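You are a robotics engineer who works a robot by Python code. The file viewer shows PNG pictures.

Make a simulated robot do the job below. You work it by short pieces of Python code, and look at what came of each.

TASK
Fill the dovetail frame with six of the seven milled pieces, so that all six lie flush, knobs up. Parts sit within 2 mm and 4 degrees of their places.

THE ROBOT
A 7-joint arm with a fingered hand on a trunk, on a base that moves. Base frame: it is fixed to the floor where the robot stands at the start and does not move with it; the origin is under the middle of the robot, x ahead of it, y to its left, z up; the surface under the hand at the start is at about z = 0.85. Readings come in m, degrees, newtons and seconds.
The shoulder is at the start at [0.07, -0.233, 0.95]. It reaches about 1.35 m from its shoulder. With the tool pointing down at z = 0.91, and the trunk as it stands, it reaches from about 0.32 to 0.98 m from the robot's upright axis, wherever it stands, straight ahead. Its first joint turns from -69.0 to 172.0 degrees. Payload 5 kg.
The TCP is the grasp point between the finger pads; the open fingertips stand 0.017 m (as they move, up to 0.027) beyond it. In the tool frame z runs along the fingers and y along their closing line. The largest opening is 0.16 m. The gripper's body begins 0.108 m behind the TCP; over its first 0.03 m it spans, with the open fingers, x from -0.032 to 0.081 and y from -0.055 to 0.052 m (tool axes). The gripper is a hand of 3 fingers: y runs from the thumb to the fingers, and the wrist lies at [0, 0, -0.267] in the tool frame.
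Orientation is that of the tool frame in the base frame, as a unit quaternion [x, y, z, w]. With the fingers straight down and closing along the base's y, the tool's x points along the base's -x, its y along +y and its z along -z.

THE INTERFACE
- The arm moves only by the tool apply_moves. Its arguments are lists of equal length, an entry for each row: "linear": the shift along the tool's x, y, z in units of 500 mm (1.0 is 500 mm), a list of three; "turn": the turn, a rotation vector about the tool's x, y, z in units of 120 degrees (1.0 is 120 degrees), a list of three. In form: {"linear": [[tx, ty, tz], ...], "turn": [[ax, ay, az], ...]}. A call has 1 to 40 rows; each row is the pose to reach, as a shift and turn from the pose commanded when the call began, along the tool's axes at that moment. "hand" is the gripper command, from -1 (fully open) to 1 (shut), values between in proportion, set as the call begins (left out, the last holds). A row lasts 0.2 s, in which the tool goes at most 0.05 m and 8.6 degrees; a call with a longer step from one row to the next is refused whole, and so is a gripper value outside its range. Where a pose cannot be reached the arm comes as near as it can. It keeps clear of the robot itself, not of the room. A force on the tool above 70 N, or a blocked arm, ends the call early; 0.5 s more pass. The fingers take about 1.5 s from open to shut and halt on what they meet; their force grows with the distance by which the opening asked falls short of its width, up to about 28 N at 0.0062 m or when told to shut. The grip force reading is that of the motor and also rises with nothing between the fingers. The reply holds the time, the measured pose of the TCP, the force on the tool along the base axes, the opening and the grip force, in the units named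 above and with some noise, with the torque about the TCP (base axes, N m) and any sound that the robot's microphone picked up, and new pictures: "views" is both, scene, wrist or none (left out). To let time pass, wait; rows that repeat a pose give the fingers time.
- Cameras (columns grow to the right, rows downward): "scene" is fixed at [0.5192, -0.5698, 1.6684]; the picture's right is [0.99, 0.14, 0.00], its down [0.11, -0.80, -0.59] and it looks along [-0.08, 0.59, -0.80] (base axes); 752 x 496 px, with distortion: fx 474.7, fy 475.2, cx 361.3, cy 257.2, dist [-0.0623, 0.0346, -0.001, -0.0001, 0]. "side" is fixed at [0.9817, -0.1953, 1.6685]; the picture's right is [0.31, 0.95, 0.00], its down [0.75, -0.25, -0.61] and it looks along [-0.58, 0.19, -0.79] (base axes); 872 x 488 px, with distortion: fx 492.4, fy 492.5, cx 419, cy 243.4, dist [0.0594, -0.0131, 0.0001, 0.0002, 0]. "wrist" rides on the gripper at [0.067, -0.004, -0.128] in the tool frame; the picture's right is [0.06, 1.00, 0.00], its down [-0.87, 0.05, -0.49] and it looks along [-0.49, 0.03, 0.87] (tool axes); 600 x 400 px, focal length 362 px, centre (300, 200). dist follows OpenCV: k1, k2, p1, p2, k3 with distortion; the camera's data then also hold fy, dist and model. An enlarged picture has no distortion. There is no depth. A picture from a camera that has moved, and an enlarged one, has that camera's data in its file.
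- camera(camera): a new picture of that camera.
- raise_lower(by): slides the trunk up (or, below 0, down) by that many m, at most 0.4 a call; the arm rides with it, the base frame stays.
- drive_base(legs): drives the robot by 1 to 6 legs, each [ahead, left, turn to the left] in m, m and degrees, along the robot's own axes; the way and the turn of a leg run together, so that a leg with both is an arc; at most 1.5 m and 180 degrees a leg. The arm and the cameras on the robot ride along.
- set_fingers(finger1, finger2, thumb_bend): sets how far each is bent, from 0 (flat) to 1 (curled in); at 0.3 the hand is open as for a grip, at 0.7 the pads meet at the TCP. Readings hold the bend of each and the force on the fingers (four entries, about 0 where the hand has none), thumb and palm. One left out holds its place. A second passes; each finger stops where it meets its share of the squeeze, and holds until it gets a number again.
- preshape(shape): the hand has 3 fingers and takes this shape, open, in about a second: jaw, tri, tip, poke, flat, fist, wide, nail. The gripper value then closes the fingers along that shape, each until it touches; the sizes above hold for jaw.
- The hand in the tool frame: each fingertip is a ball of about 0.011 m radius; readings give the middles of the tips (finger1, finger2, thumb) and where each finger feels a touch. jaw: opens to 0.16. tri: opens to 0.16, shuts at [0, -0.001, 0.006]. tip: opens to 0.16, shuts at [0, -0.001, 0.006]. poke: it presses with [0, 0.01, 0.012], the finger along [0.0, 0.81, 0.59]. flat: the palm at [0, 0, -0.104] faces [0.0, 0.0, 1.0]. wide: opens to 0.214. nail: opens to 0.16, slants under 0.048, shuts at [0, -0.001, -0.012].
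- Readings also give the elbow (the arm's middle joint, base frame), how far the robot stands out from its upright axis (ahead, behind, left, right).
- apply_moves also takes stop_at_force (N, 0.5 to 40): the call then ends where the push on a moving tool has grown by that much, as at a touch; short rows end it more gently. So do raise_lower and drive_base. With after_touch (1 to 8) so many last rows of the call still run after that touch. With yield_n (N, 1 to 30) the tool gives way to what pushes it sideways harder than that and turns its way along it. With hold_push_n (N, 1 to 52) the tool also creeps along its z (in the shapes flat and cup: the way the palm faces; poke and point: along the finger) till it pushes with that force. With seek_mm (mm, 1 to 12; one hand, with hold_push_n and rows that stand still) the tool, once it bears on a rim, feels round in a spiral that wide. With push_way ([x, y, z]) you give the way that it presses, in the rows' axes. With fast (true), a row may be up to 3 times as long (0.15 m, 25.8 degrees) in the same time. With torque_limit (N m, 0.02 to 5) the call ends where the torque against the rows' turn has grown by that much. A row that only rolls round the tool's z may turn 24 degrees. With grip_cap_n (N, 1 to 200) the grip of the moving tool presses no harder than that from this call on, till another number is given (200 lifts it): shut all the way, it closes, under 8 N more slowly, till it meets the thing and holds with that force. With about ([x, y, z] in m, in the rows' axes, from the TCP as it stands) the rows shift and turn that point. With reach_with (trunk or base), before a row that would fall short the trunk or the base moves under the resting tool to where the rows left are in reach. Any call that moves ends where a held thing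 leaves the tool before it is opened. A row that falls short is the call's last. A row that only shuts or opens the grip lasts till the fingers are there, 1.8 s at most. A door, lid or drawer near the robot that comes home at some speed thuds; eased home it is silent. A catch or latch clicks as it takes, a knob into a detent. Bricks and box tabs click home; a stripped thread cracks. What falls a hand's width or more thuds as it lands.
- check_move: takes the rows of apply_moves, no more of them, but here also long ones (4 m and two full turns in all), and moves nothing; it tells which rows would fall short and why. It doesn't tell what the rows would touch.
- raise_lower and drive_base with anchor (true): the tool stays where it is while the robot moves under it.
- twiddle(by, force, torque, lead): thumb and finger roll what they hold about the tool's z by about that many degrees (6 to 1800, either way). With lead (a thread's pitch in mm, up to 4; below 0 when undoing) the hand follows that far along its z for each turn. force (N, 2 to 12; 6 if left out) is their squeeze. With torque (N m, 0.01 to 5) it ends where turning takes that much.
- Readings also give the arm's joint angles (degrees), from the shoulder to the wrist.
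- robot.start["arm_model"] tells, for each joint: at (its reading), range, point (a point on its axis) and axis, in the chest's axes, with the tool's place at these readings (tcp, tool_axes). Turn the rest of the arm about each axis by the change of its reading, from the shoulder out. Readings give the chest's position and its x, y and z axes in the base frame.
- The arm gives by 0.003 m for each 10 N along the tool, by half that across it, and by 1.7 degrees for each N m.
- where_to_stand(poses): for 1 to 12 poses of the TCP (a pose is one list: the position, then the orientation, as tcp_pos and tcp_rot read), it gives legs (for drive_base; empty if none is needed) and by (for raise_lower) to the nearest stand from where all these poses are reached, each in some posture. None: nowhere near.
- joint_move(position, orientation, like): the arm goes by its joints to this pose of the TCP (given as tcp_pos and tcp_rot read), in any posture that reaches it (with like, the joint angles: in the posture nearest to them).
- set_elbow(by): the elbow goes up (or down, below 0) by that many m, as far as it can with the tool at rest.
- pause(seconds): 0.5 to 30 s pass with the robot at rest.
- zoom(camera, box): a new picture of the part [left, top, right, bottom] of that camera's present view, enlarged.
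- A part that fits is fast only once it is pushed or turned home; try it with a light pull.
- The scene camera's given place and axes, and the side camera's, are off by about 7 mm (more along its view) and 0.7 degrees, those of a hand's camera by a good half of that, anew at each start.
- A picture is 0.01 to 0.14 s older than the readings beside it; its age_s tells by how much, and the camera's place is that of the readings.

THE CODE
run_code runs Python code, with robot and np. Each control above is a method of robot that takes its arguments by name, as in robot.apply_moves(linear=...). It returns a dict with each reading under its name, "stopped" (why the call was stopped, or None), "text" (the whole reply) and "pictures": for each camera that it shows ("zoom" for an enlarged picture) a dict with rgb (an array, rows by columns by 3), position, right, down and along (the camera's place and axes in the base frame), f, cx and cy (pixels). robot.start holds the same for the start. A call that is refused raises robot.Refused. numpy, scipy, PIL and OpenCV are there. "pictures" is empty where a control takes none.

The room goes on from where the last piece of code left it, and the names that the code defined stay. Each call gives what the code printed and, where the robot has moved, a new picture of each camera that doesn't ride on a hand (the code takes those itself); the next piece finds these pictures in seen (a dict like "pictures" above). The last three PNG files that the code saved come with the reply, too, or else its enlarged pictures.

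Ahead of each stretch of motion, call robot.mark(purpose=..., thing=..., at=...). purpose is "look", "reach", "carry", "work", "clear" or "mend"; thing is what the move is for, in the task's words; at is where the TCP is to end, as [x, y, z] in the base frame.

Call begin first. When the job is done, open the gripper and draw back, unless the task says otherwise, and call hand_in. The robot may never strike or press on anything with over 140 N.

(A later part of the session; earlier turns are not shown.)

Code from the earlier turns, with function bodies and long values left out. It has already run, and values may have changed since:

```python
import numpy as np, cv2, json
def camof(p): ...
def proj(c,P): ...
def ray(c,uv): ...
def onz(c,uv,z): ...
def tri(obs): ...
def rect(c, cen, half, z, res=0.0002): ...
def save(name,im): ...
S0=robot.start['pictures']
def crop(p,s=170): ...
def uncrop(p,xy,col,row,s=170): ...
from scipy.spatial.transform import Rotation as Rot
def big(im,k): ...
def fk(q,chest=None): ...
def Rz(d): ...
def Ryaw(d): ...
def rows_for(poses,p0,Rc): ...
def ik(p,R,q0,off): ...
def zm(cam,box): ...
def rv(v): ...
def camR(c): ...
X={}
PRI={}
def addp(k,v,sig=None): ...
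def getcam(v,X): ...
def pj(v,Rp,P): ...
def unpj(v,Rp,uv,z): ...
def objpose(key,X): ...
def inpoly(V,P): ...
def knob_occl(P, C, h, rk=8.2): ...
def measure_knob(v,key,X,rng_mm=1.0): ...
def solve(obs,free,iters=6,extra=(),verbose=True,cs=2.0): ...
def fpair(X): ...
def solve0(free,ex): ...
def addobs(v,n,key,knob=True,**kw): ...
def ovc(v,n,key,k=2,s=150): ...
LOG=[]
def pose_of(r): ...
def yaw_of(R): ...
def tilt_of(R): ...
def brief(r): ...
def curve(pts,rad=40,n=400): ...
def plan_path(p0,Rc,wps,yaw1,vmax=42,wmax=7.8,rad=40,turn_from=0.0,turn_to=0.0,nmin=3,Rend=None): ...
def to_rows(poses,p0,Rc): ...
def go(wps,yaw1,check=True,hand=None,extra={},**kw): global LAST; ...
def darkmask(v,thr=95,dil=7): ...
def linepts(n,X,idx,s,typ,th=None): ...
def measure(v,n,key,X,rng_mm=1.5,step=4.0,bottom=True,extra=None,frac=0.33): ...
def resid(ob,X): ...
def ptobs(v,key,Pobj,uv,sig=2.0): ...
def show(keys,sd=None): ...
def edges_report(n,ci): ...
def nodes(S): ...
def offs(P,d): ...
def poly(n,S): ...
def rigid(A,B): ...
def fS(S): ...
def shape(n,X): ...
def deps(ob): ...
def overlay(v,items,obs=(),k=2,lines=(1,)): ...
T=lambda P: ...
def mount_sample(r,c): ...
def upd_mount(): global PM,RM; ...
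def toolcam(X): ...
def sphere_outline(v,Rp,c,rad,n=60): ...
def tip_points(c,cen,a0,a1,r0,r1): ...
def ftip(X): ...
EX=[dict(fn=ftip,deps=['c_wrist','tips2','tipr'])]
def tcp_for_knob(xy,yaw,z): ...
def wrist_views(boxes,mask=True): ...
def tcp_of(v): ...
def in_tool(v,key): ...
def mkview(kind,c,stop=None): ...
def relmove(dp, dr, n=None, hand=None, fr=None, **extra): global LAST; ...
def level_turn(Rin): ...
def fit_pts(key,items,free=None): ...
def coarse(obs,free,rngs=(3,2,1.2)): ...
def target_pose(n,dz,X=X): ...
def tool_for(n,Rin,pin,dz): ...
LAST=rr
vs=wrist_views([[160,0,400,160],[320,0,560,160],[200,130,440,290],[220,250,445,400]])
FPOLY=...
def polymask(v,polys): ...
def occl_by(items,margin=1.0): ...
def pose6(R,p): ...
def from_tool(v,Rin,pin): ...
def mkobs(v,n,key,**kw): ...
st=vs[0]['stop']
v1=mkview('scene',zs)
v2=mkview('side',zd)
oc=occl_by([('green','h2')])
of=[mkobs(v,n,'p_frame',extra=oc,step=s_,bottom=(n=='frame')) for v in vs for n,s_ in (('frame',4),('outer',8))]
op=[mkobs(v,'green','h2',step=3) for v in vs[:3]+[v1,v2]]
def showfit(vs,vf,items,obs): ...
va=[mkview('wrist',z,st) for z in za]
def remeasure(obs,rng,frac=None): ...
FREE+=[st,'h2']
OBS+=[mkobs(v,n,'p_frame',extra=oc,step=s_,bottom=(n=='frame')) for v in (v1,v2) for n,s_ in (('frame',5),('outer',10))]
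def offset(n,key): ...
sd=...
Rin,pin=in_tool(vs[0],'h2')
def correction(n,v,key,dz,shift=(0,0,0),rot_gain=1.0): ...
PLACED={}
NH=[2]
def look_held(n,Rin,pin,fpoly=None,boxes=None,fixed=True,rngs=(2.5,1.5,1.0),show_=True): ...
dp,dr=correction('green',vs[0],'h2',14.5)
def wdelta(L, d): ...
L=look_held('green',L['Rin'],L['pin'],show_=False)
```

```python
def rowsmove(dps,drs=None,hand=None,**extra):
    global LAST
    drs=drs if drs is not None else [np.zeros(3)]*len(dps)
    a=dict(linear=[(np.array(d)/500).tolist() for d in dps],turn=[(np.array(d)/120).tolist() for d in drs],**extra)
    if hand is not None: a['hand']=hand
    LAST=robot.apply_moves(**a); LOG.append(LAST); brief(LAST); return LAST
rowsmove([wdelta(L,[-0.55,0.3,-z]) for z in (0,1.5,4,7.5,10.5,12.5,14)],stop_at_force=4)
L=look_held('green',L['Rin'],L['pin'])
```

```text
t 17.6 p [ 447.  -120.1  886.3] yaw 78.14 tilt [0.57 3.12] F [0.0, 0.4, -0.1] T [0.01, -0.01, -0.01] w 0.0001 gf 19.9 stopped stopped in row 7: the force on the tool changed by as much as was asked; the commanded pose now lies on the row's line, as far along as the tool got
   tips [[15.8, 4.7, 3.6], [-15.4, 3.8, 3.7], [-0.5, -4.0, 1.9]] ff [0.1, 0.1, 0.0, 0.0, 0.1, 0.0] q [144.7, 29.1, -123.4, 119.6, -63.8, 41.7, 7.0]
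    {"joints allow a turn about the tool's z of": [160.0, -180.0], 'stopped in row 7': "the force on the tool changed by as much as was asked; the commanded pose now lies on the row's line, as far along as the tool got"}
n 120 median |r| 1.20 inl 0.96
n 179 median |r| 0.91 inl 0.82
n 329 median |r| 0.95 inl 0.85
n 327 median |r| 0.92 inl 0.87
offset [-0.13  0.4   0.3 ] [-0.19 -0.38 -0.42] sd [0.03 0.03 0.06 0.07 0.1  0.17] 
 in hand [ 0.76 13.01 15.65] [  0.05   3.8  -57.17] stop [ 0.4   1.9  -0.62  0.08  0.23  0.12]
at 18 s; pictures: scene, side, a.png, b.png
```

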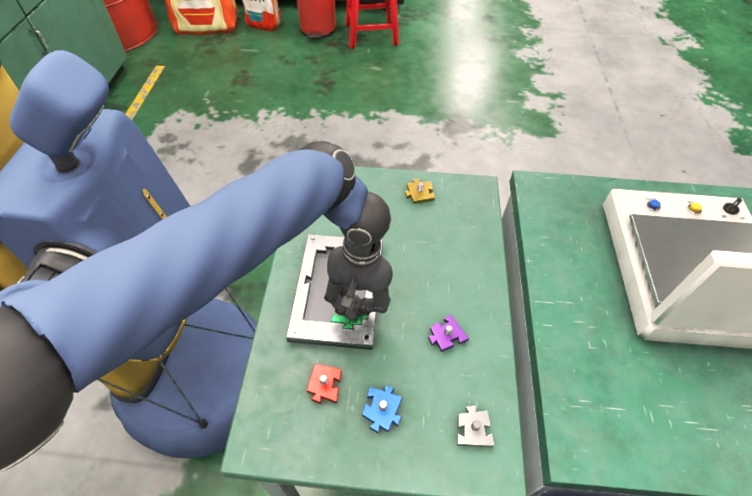

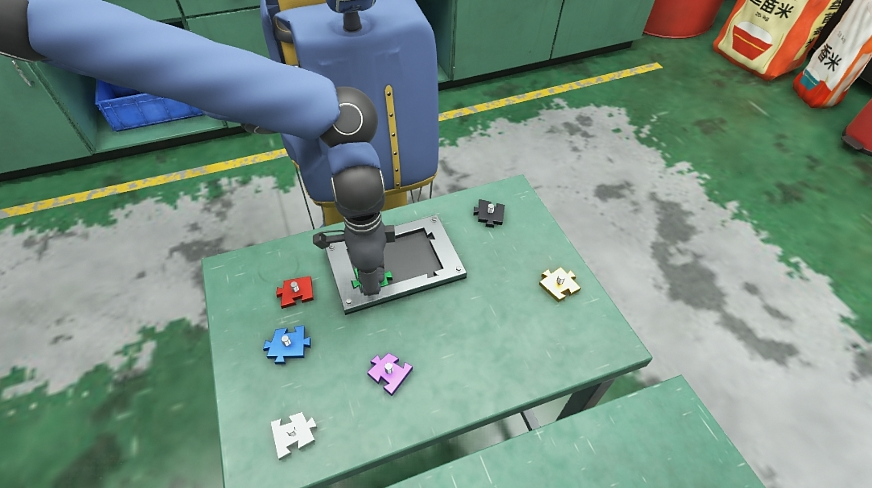

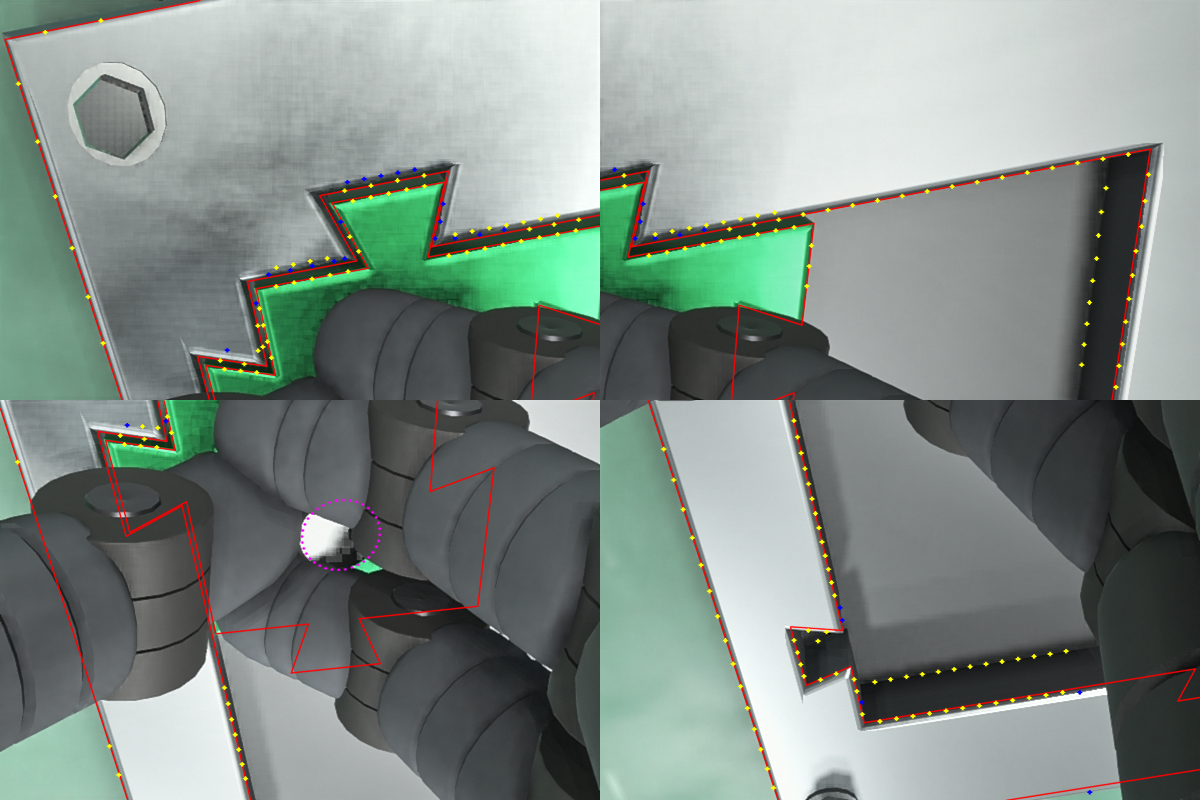

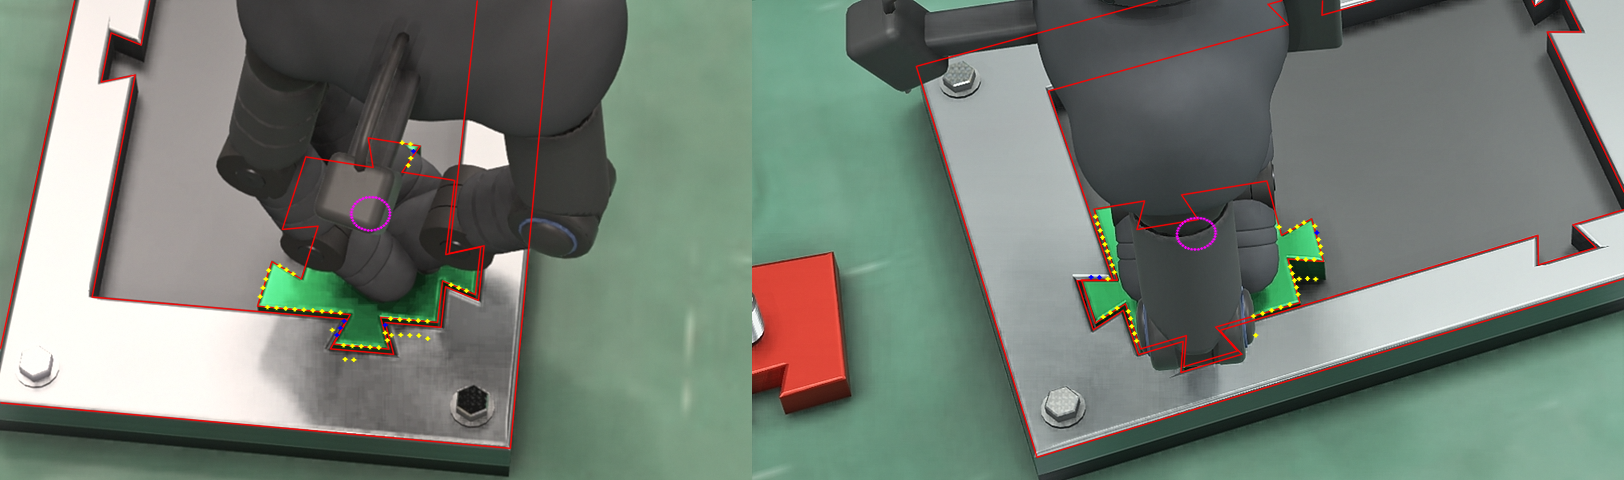

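```python
p0,_=pose_of(LAST)
robot.mark(purpose='clear',thing='green piece',at=[p0[0]/1000,p0[1]/1000,0.92])
rowsmove([np.zeros(3)],hand=0.55)
vs=wrist_views([[160,20,460,220],[160,120,460,320]])
zs=zm('scene',[285,275,410,357])
save('a.png',np.hstack([overlay(v,[('frame','p_frame')],k=1) for v in vs])); save('b.png',zs['rgb'])
```

```text
t 18.9 p [ 446.5 -120.   888.8] yaw 78.14 tilt [0.53 2.8 ] F [-3.0, 1.0, 7.3] T [-0.08, -0.21, 0.04] w 0.0409 gf 0.0 stopped None
   tips [[15.5, 28.7, 6.0], [-14.8, 29.3, 7.3], [-0.1, -33.6, 4.1]] ff [0.0, 0.1, 0.0, 0.0, 7.7, 0.1] q [144.9, 29.1, -123.3, 119.6, -63.9, 41.6, 7.0]
    {'mean force': [-0.41, -0.08, 4.0], 'touch': [None, None, [0.0, -0.0371, 0.0176]], "joints allow a turn about the tool's z of": [160.0, -180.0]}
at 19 s; pictures: scene, side, a.png, b.png
```

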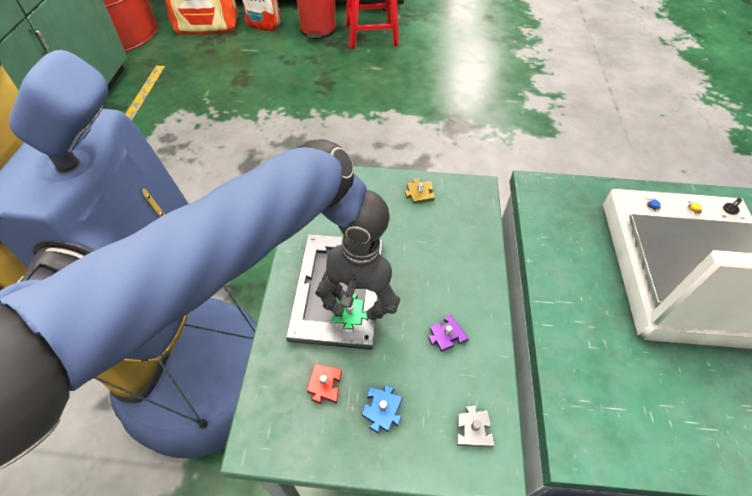

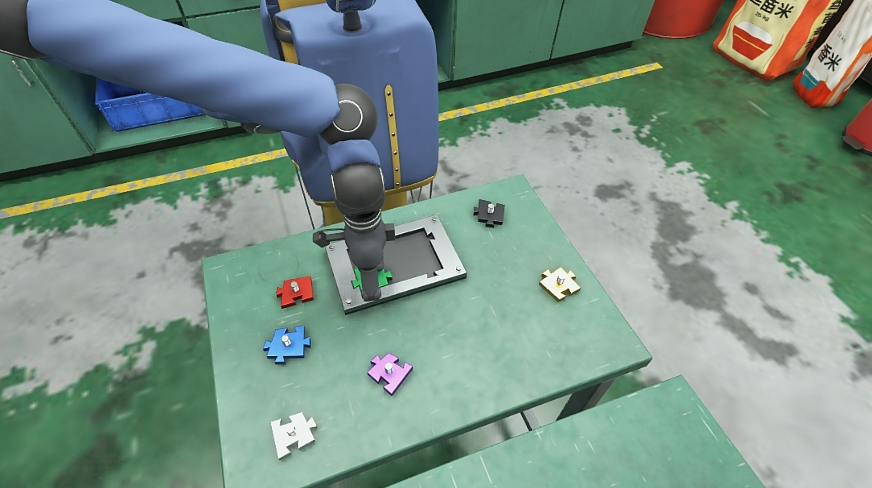

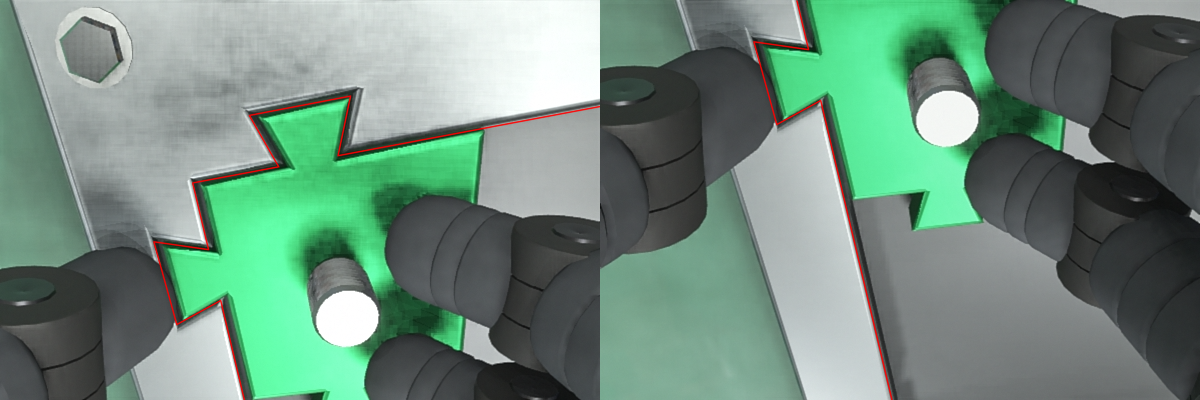

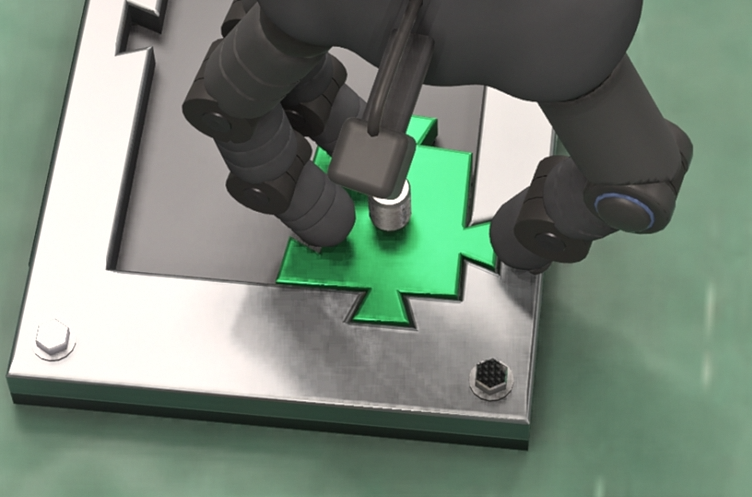

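```python
addp('q_green',pose6(*target_pose('green',0))[:4],[2,2,2,1]); PLACED['green']='q_green'
KOFF=np.array([0,3.5,0])
def approach(n,yaw,key=None,hand=0.55,zt=945,zh=910,dz0=0):
    key=key or 'p_'+n
    tg=tcp_for_knob(X[key],yaw,zh+dz0); p0,_=pose_of(LAST)
    robot.mark(purpose='reach',thing=n+' piece',at=[tg[0]/1000,tg[1]/1000,0.882])
    go([np.r_[p0[:2],zt],np.r_[tg[:2],zt],tg],yaw,rad=28,turn_from=30,turn_to=15,hand=hand)
def look_pick(n,key=None,rngs=(3,2,1.2)):
    key=key or 'p_'+n
    w=robot.camera(camera='wrist')['pictures']['wrist']; save('w.png',w['rgb'])
    vs=wrist_views([[180,30,420,190],[180,110,420,270]],mask=False); st=vs[0]['stop']
    for v in vs: v['mask']=polymask(v,OPOLY)
    o=[]
    for v in vs: o+=[mkobs(v,n,key,step=3),dict(v=v,n=n,key=key,knob=True,M=np.zeros((0,7)))]
    coarse(o,[st],rngs)
    for rg in (0.8,): remeasure(o,rg); solve(o,[st])
    Rin,pin=in_tool(vs[0],key); print('stop',X[st],'knob in tool',pin,Rin[:,2]*57.3)
    save('a.png',np.hstack([overlay(v,[(n,key)],o,k=1) for v in vs]))
    return dict(vs=vs,o=o,st=st,Rin=Rin,pin=pin,key=key)
OPOLY=[np.array([(0,200),(60,188),(135,172),(142,152),(200,148),(225,139),(250,146),(262,170),(256,195),(225,225),(215,245),(180,250),(125,290),(135,400),(0,400)],float),
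       np.array([(345,140),(358,117),(385,113),(425,122),(480,130),(525,170),(600,175),(600,400),(445,400),(448,315),(395,265),(375,245),(338,222),(337,195),(360,180),(350,160)],float)]
approach('yellow',105,dz0=2)
P_=look_pick('yellow')
```

```text
rows 13
t 22.6 p [555.9 232.8 907. ] yaw 105.11 tilt [-0.13  0.39] F [-0.4, -0.1, -0.1] T [-0.02, -0.01, 0.03] w 0.0354 gf 0.0 stopped None
   tips [[15.5, 28.7, 6.0], [-14.8, 29.3, 7.3], [-0.5, -30.0, 4.7]] ff [0.1, 0.1, 0.0, 0.1, 0.1, 0.0] q [137.8, -6.6, -119.3, 84.4, -59.0, 50.6, -13.2]
    {"joints allow a turn about the tool's z of": [190.0, -110.0]}
n 135 median |r| 2.92 inl 0.52
n 133 median |r| 1.02 inl 0.86
stop [-2.52  0.87 -0.65 -0.27  0.28  0.08] knob in tool [ 0.08  3.16 44.86] [  0.16   0.66 -57.3 ]
at 23 s; pictures: scene, side, w.png, a.png
```

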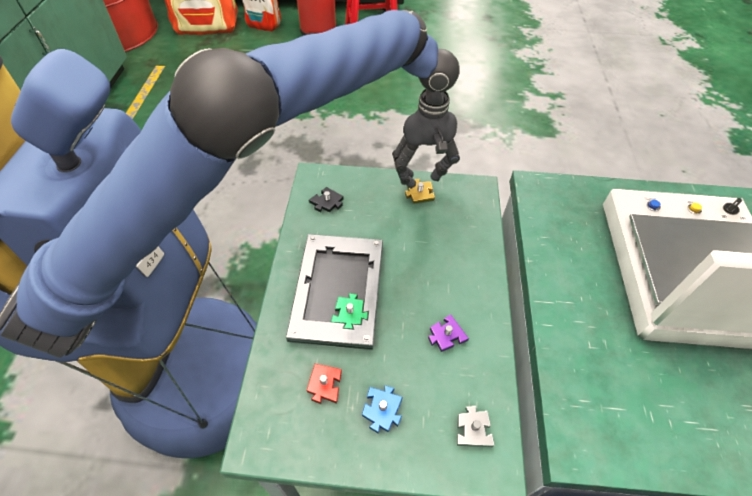

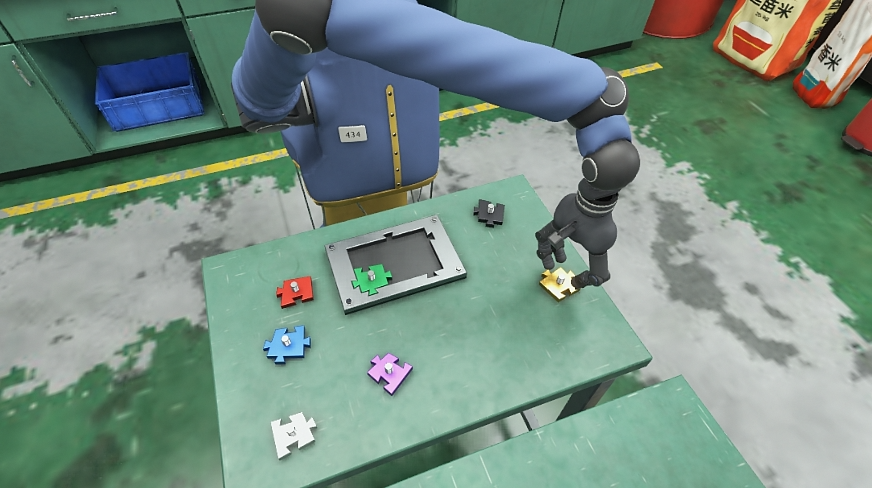

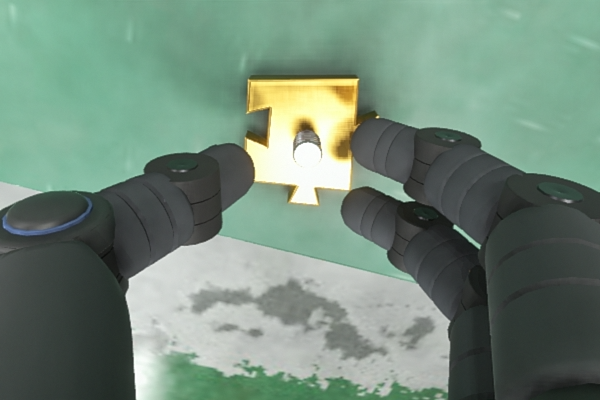

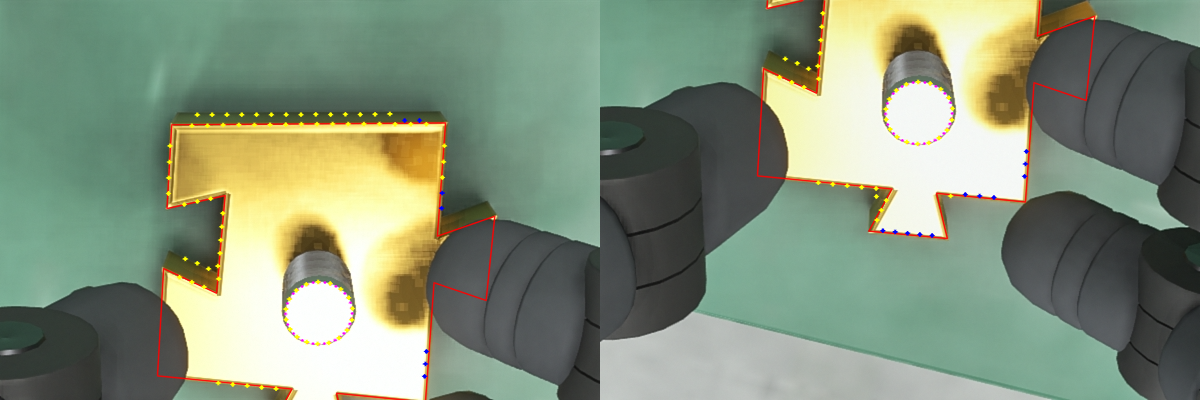

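```python
def remeasure(obs,rng,frac=None):
    for o in obs:
        fr=frac or (0.16 if (o['v']['kind']=='wrist' and o['n'] in('frame','outer','yellow','white')) else 0.33)
        o['M']=measure_knob(o['v'],o['key'],X,min(rng,1.0)) if o.get('knob') else measure(o['v'],o['n'],o['key'],X,rng,frac=fr,**o['kw'])
def fixed_views(c):
    vf=[]
    for cam,hw,hh in (('scene',62,41),('side',72,40)):
        u=proj(S0[cam],np.array(c)/1000); vf.append(mkview(cam,zm(cam,[u[0]-hw,u[1]-hh,u[0]+hw+1,u[1]+hh+1])))
    return vf
def look_placed(names,c=None,vf=None,rngs=(0.7,0.5)):
    vf=vf or fixed_views(c if c is not None else objpose('q_'+names[0],X)[1]); o=[]
    for n in names:
        key='q_'+n; oo=[]
        for v in vf: oo+=[mkobs(v,n,key,step=3,bottom=False,extra=occl_by([(m,k) for m,k in PLACED.items() if m!=n],-0.5)),dict(v=v,n=n,key=key,knob=True,M=np.zeros((0,7)))]
        ko=[q for q in oo if q.get('knob')]; remeasure(ko,1.0); solve(ko,[key],verbose=False)
        for rg in rngs: remeasure(oo,rg,0.5); sd=solve(oo,[key],verbose=False)
        print(n,'placed offset',*offset(n,key)); o+=oo
    save('b.png',np.hstack([overlay(v,[('frame','p_frame')]+list(PLACED.items()),o,k=1)[:480] for v in vf]))
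    return o
OBS+=P_['o']; FREE+=[P_['st']]
for rg in (1.2,0.9):
    remeasure([o for o in OBS if o['n']=='yellow'],rg); sd=solve(OBS,FREE,extra=EX,iters=5)
show(['c_wrist','s1','s2','s3','s4','s7',P_['st'],'ztop','p_frame','p_yellow','k_yellow','S'],sd)
Rin,pin=in_tool(P_['vs'][0],'p_yellow'); print(pin,Rin[:,2]*57.3)
save('a.png',np.hstack([overlay(v,[('yellow','p_yellow')],OBS,k=1) for v in P_['vs']]))
addp('q_green',pose6(*target_pose('green',0))[:4],[2,2,2,1]); _=look_placed(['green'])
```

```text
n 3306 median |r| 0.52 inl 0.94
n 3306 median |r| 0.53 inl 0.94
c_wrist [-0.47  2.2   2.18  0.04 -0.07  0.05] [0.3  0.28 0.82 0.06 0.08 0.1 ]
s1 [ 0.53 -0.88  0.48 -0.07 -0.01 -0.13] [0.41 0.38 0.41 0.07 0.08 0.05]
s2 [-0.91 -0.39  0.24 -0.03 -0.03  0.05] [0.3  0.29 0.28 0.07 0.07 0.05]
s3 [ 0.84  0.46 -0.   -0.01 -0.01  0.05] [0.27 0.26 0.26 0.07 0.08 0.06]
s4 [ 0.15 -0.13 -0.44  0.05 -0.07 -0.01] [0.27 0.26 0.28 0.08 0.08 0.07]
s7 [0.47 0.32 0.8  0.08 0.1  0.02] [0.49 0.48 0.26 0.06 0.07 0.05]
s12 [-1.03  0.67 -1.08 -0.16 -0.04  0.01] [0.48 0.38 0.27 0.08 0.09 0.07]
ztop [862.25] [0.87]
p_frame [401.73 -61.39   1.47 870.06] [0.47 0.51 0.1  0.87]
p_yellow [552.77 231.15 109.03] [0.43 0.47 0.12]
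k_yellow [-25.07  59.41] [0.06 0.1 ]
S [111.67 167.7   -3.12   4.18 -32.93  31.92 -30.    30.87   4.93 -25.83  -2.99  24.94  23.47  27.47  40.22  22.38  24.65  26.97  34.3   26.58  33.21  28.09
  20.45  35.35  11.04  18.87  11.     0.45   0.44] [0.18 0.26 0.03 0.06 0.07 0.07 0.06 0.08 0.03 0.05 0.04 0.06 0.05 0.07 0.09 0.05 0.07 0.07 0.09 0.09 0.08 0.06 0.04 0.06 0.05 0.06 0.02 0.01 0.02]
[-0.45  3.38 45.72] [  0.13   0.32 -57.3 ]
green placed offset [-0.3   0.12 -0.07] [0.   0.   0.45]
at 23 s; pictures: a.png, b.png
```

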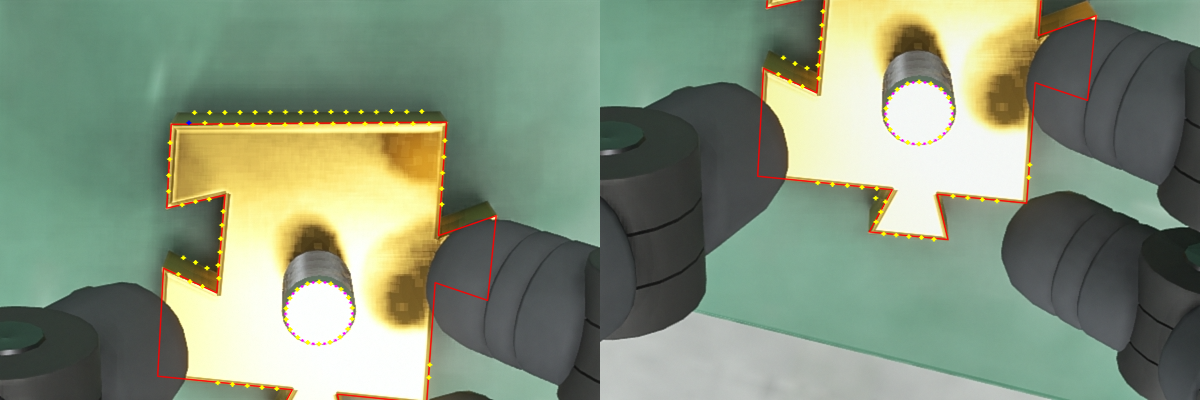

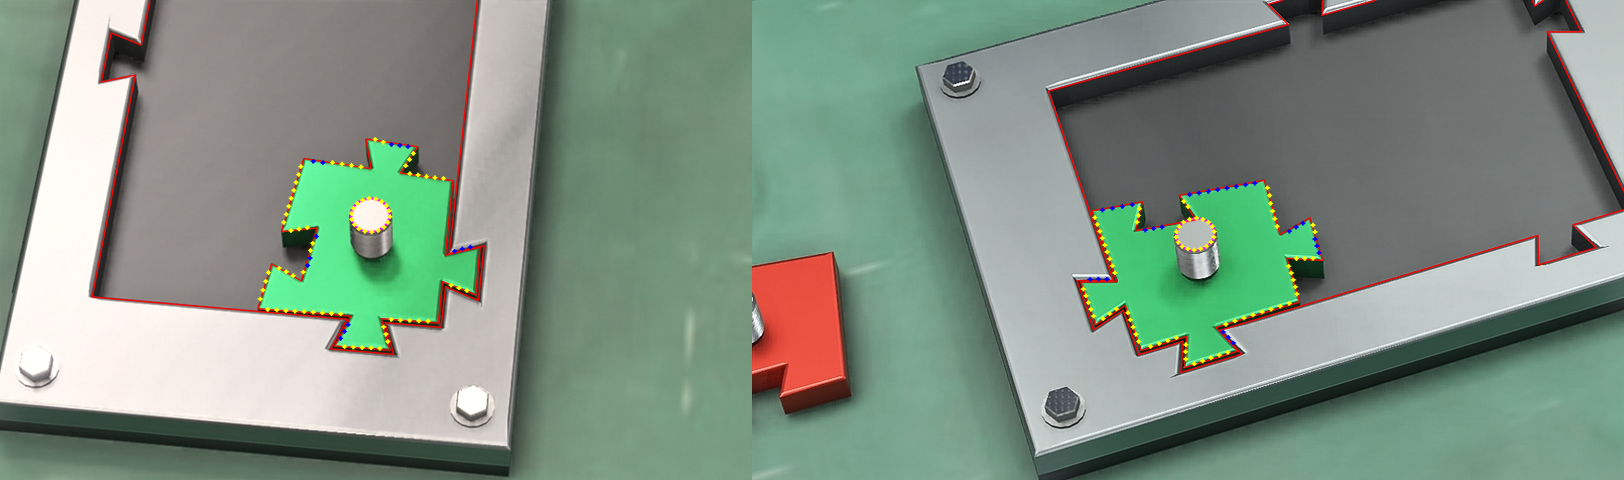

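```python
def descend_and_check(n,P_):
    Rin,pin=in_tool(P_['vs'][0],P_['key'])
    dp=pin-np.array([0,3.5,20.0]); print('dp',dp)
    relmove(dp,(0,0,0),hand=0.66,stop_at_force=4)
    vs=wrist_views([[180,50,420,210],[180,110,420,270]],mask=False); st=vs[0]['stop']; key=P_['key']
    for v in vs: v['mask']=polymask(v,[OPOLY[0]+[12,0],OPOLY[1]+[-14,0],OPOLY[0],OPOLY[1]])
    o=[]
    for v in vs: o+=[mkobs(v,n,key,step=3),dict(v=v,n=n,key=key,knob=True,M=np.zeros((0,7)))]
    X[st][:3]=X[P_['st']][:3]
    coarse(o,[st],(2,1.2)); remeasure(o,0.8); solve(o,[st])
    Rin,pin=in_tool(vs[0],key); print('stop',X[st],'knob in tool',pin,Rin[:,2]*57.3)
    save('a.png',np.hstack([overlay(v,[(n,key)],o,k=1) for v in vs]))
    return dict(vs=vs,o=o,st=st,Rin=Rin,pin=pin,key=key)
def close_on(n,D):
    pin=D['pin']; assert abs(pin[0])<3 and abs(pin[1]-3.5)<3.5 and abs(pin[2]-20)<2.5, pin
    dz=pin[2]-20.0; d=np.array([0,0,dz if abs(dz)>0.8 else 0])
    rowsmove([d]*8,hand=1,grip_cap_n=20)
D=descend_and_check('yellow',P_)
close_on('yellow',D)
w=robot.camera(camera='wrist')['pictures']['wrist']; save('w.png',big(w['rgb'],2))
```

```text
dp [-0.45 -0.12 25.72]
t 24.1 p [554.  231.4 881.3] yaw 105.11 tilt [-0.04  0.32] F [0.5, 0.1, -0.5] T [-0.02, 0.03, -0.03] w 0.0266 gf 0.0 stopped None
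   tips [[15.0, 23.9, 6.2], [-14.9, 24.2, 6.0], [-0.2, -24.8, 5.6]] ff [0.0, 0.0, 0.0, 0.0, 0.1, 0.0] q [136.4, -6.3, -119.7, 86.2, -57.2, 48.3, -11.3]
    {"joints allow a turn about the tool's z of": [190.0, -110.0]}
n 101 median |r| 0.54 inl 0.94
n 101 median |r| 0.38 inl 0.93
stop [ 0.64 -0.07  0.15 -0.11 -0.08 -0.1 ] knob in tool [-2.08  2.37 19.29] [  0.14   0.26 -57.3 ]
t 27.5 p [554.  231.7 881.3] yaw 105.11 tilt [-0.04  0.32] F [0.4, -0.7, 0.1] T [0.0, -0.01, 0.02] w 0.0 gf 14.4 stopped None
   tips [[15.1, 5.5, 4.9], [-15.6, 3.8, 3.4], [-0.6, -7.1, 2.5]] ff [6.1, 5.8, 0.0, 0.1, 6.6, 0.0] q [136.4, -6.4, -119.7, 86.2, -57.2, 48.3, -11.3]
    {'mean force': [0.21, 0.16, -0.14], 'touch': [[0.007, 0.0073, 0.0027], [-0.0066, 0.0063, 0.0031], [0.0002, 0.0022, 0.0026]], "joints allow a turn about the tool's z of": [190.0, -110.0]}
at 28 s; pictures: scene, side, a.png, w.png
```

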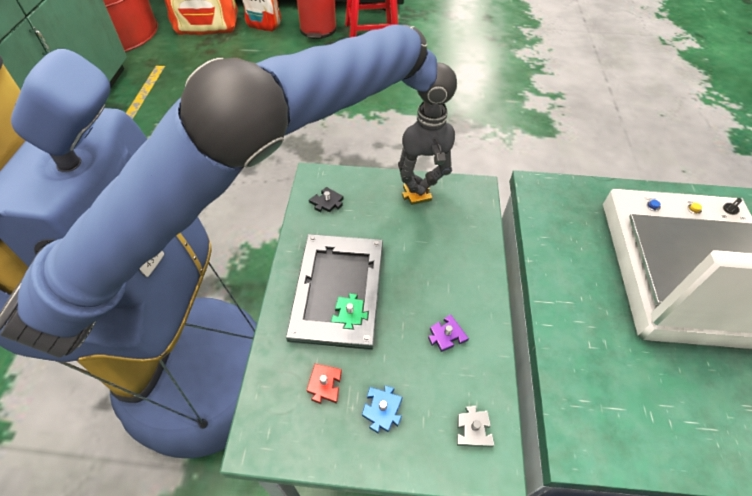

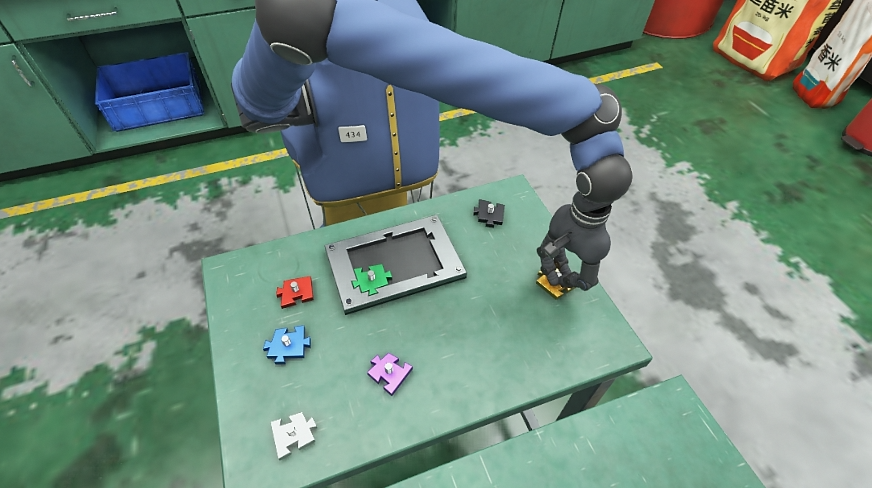

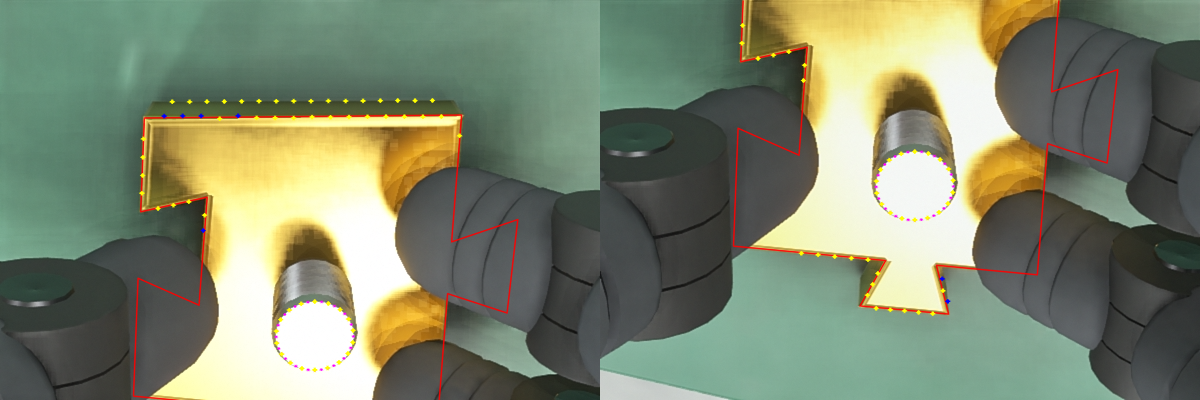

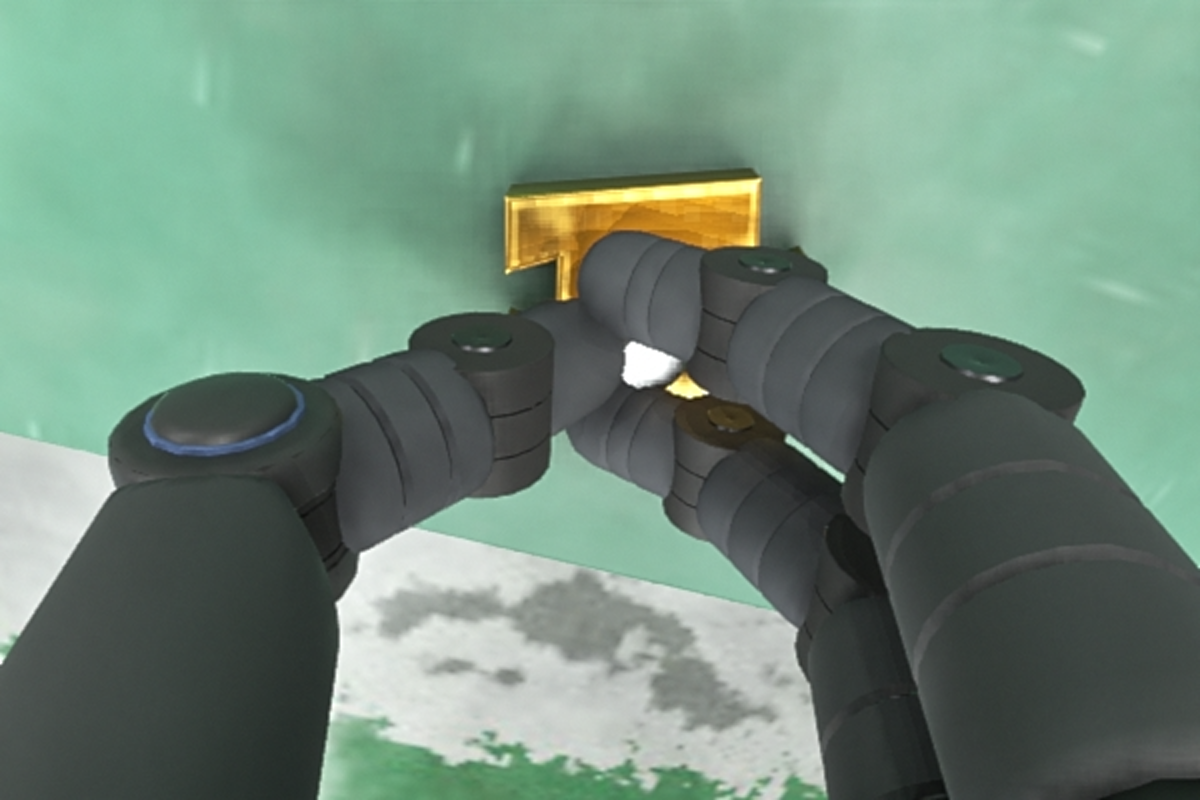

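```python
def look_gripped(n,D,dpin=(1,7,-2),dR=(2.5,0,0),rngs=(4,3,2,1.2),fixed=(0,1)):
    vs=wrist_views([[190,40,430,200],[190,130,430,290]],mask=False); st=vs[0]['stop']; X[st][:]=X[D['st']]; PRI[st]=(X[st].copy(),PRI[st][1])
    for v in vs: v['mask']=polymask(v,[FPOLY])
    NH[0]+=1; key='h%d'%NH[0]
    pin=np.array([0.3,D['pin'][1]*0+9.3,D['pin'][2]-2.2]); addp(key,from_tool(vs[0],rv(dR)@D['Rin'],pin),[10,10,10,5,5,5])
    vf=fixed_views(objpose(key,X)[1])
    for v in vf: v['mask']=darkmask(v,thr=110,dil=5) if n!='black' else None
    op=[mkobs(v,n,key,step=3) for v in vs+[vf[i] for i in fixed]]
    coarse(op,[key],rngs)
    for rg in (1.0,0.8): remeasure(op,rg); sd=solve(op,[key,st])
    Rin,pin=in_tool(vs[0],key); print(X[key],sd[key],'\n in hand',pin,Rin[:,2]*57.3,'stop',X[st])
    showfit(vs,vf,[(n,key)],op)
    return dict(vs=vs,vf=vf,key=key,Rin=Rin,pin=pin,op=op,st=st)
G=look_gripped('yellow',D)
```

```text
n 205 median |r| 0.38 inl 0.96
n 203 median |r| 0.42 inl 0.97
n 204 median |r| 0.36 inl 0.96
[545.82 227.87 112.34 862.16   0.15   0.04] [0.04 0.07 0.11 0.08 0.15 0.15] 
 in hand [-0.34 10.05 19.13] [  0.3    0.27 -57.3 ] stop [ 0.75  0.04 -0.14 -0.1  -0.06 -0.06]
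at 28 s; pictures: a.png, b.png
```

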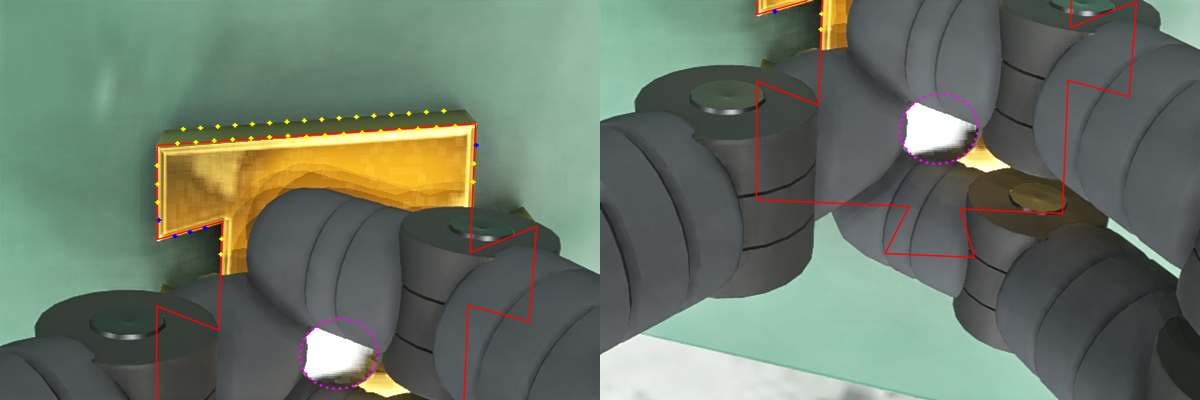

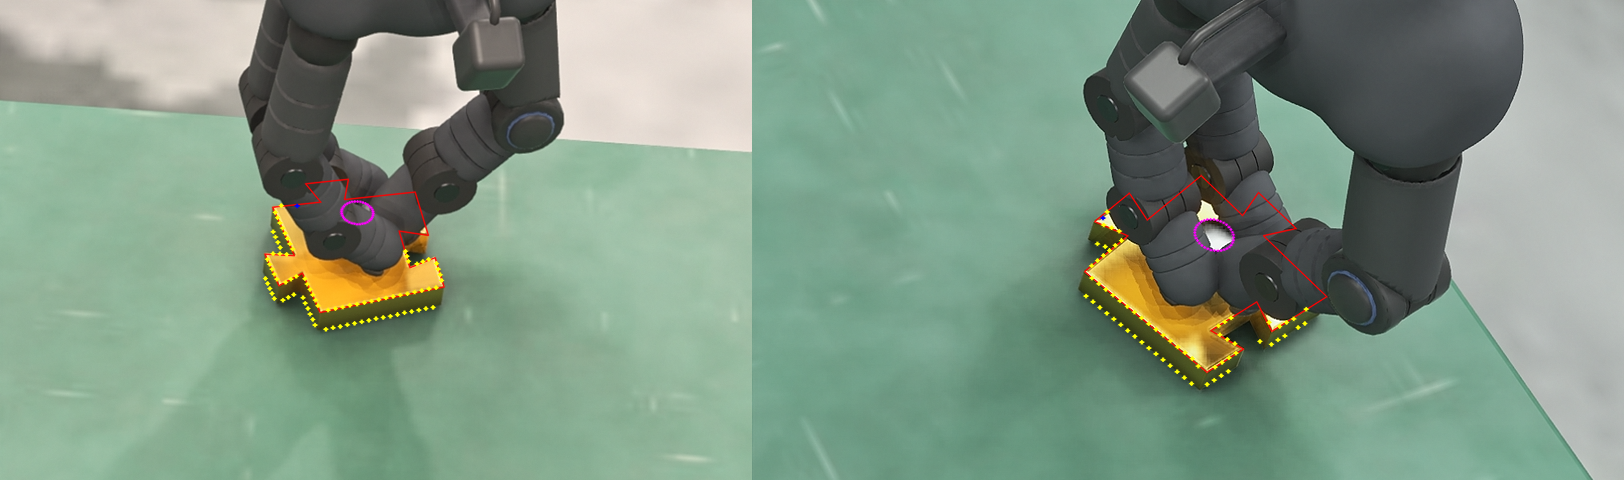

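```python
def carry(n,G,dy=1.5,dz=19,zt=935,yaw_hint=None,via=None):
    Rt,pt=tool_for(n,G['Rin'],G['pin']+[0,dy,0],dz); y1=yaw_of(Rt)
    if yaw_hint is not None: y1+=360*round((yaw_hint-y1)/360)
    print(pt,y1,tilt_of(Rt)); p0,_=pose_of(LAST)
    robot.mark(purpose='carry',thing=n+' piece',at=((pt-[0,0,dz])/1000).tolist())
    go([np.r_[p0[:2],zt]]+(via or [])+[np.r_[pt[:2],zt],pt],y1,Rend=Rt,rad=30,vmax=32,turn_from=20,turn_to=15)
carry('yellow',G)
w=robot.camera(camera='wrist')['pictures']['wrist']; save('w.png',big(w['rgb'],2))
```

```text
[373.73 -14.2  908.14] -5.8142524170486265 [0.3  0.27]
rows 18
t 28.5 p [554.7 229.5 908.3] yaw 103.16 tilt [0.11 0.5 ] F [0.3, -0.1, -0.4] T [-0.04, 0.03, 0.0] w 0.0 gf 15.1 stopped stopped in row 3: the held thing left the tool; the commanded pose is now the measured one
   tips [[15.3, 4.7, 5.1], [-14.2, 2.1, 4.3], [-0.5, -4.9, 2.7]] ff [0.1, 0.1, 0.0, 0.1, 0.1, 0.1] q [137.8, -6.1, -119.0, 84.8, -59.1, 50.4, -11.1]
    {"joints allow a turn about the tool's z of": [190.0, -120.0], 'stopped in row 3': 'the held thing left the tool; the commanded pose is now the measured one'}
at 29 s; pictures: scene, side, w.png
```

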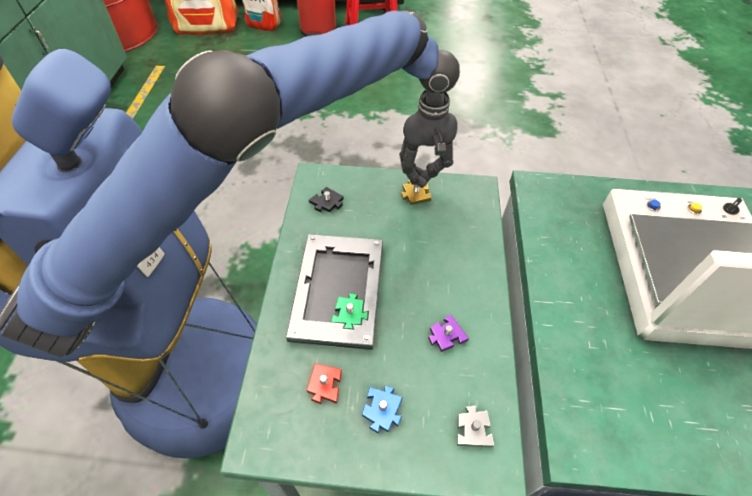

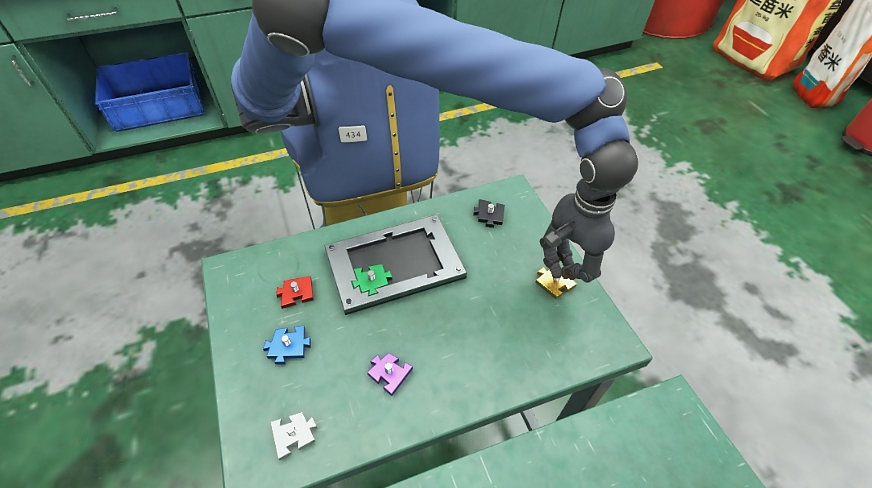

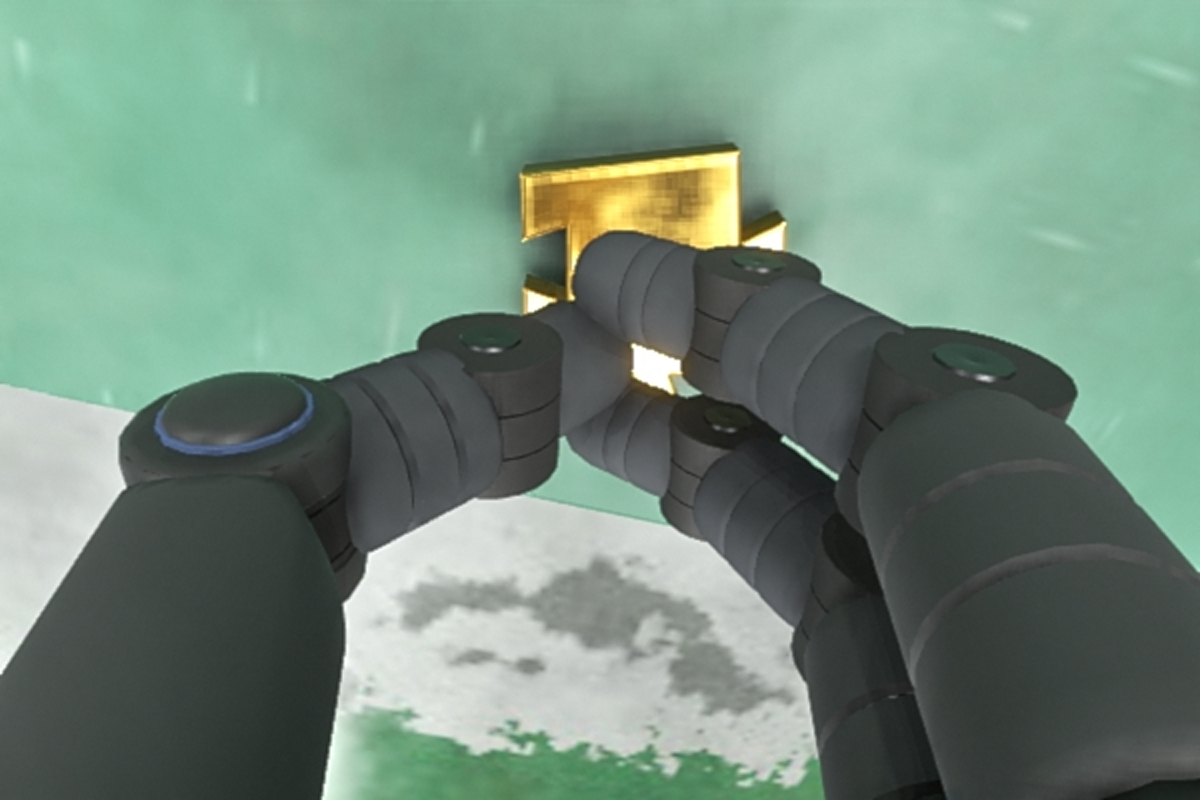

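```python
vs=wrist_views([[190,30,430,190]],mask=False); st=vs[0]['stop']; vs[0]['mask']=polymask(vs[0],[FPOLY])
g=X[G['key']]; addp('p_yellow2',g[:3],[10,10,10])
vf=fixed_views([g[0],g[1],865])
for v in vf: v['mask']=darkmask(v,thr=110,dil=5)
of_=[mkobs(v,'yellow','p_yellow2',step=3) for v in vf]; ow=[mkobs(vs[0],'yellow','p_yellow2',step=3)]
coarse(of_,['p_yellow2'],(4,3,2,1.2)); coarse(ow,[st],(3,2,1.2))
remeasure(of_+ow,0.8); solve(of_+ow,['p_yellow2',st])
print(X['p_yellow2'],X[st]); Rin,pin=in_tool(vs[0],'p_yellow2'); print(pin)
showfit(vs,vf,[('yellow','p_yellow2')],of_+ow)
P_=dict(vs=vs,st=st,key='p_yellow2')
```

```text
n 201 median |r| 0.42 inl 0.93
n 57 median |r| 0.37 inl 1.00
n 258 median |r| 0.39 inl 0.94
[544.15 227.73 112.4 ] [ 0.6  -1.35 -0.88 -0.   -0.03  0.05]
[-0.52 11.59 45.58]
at 29 s; pictures: a.png, b.png
```

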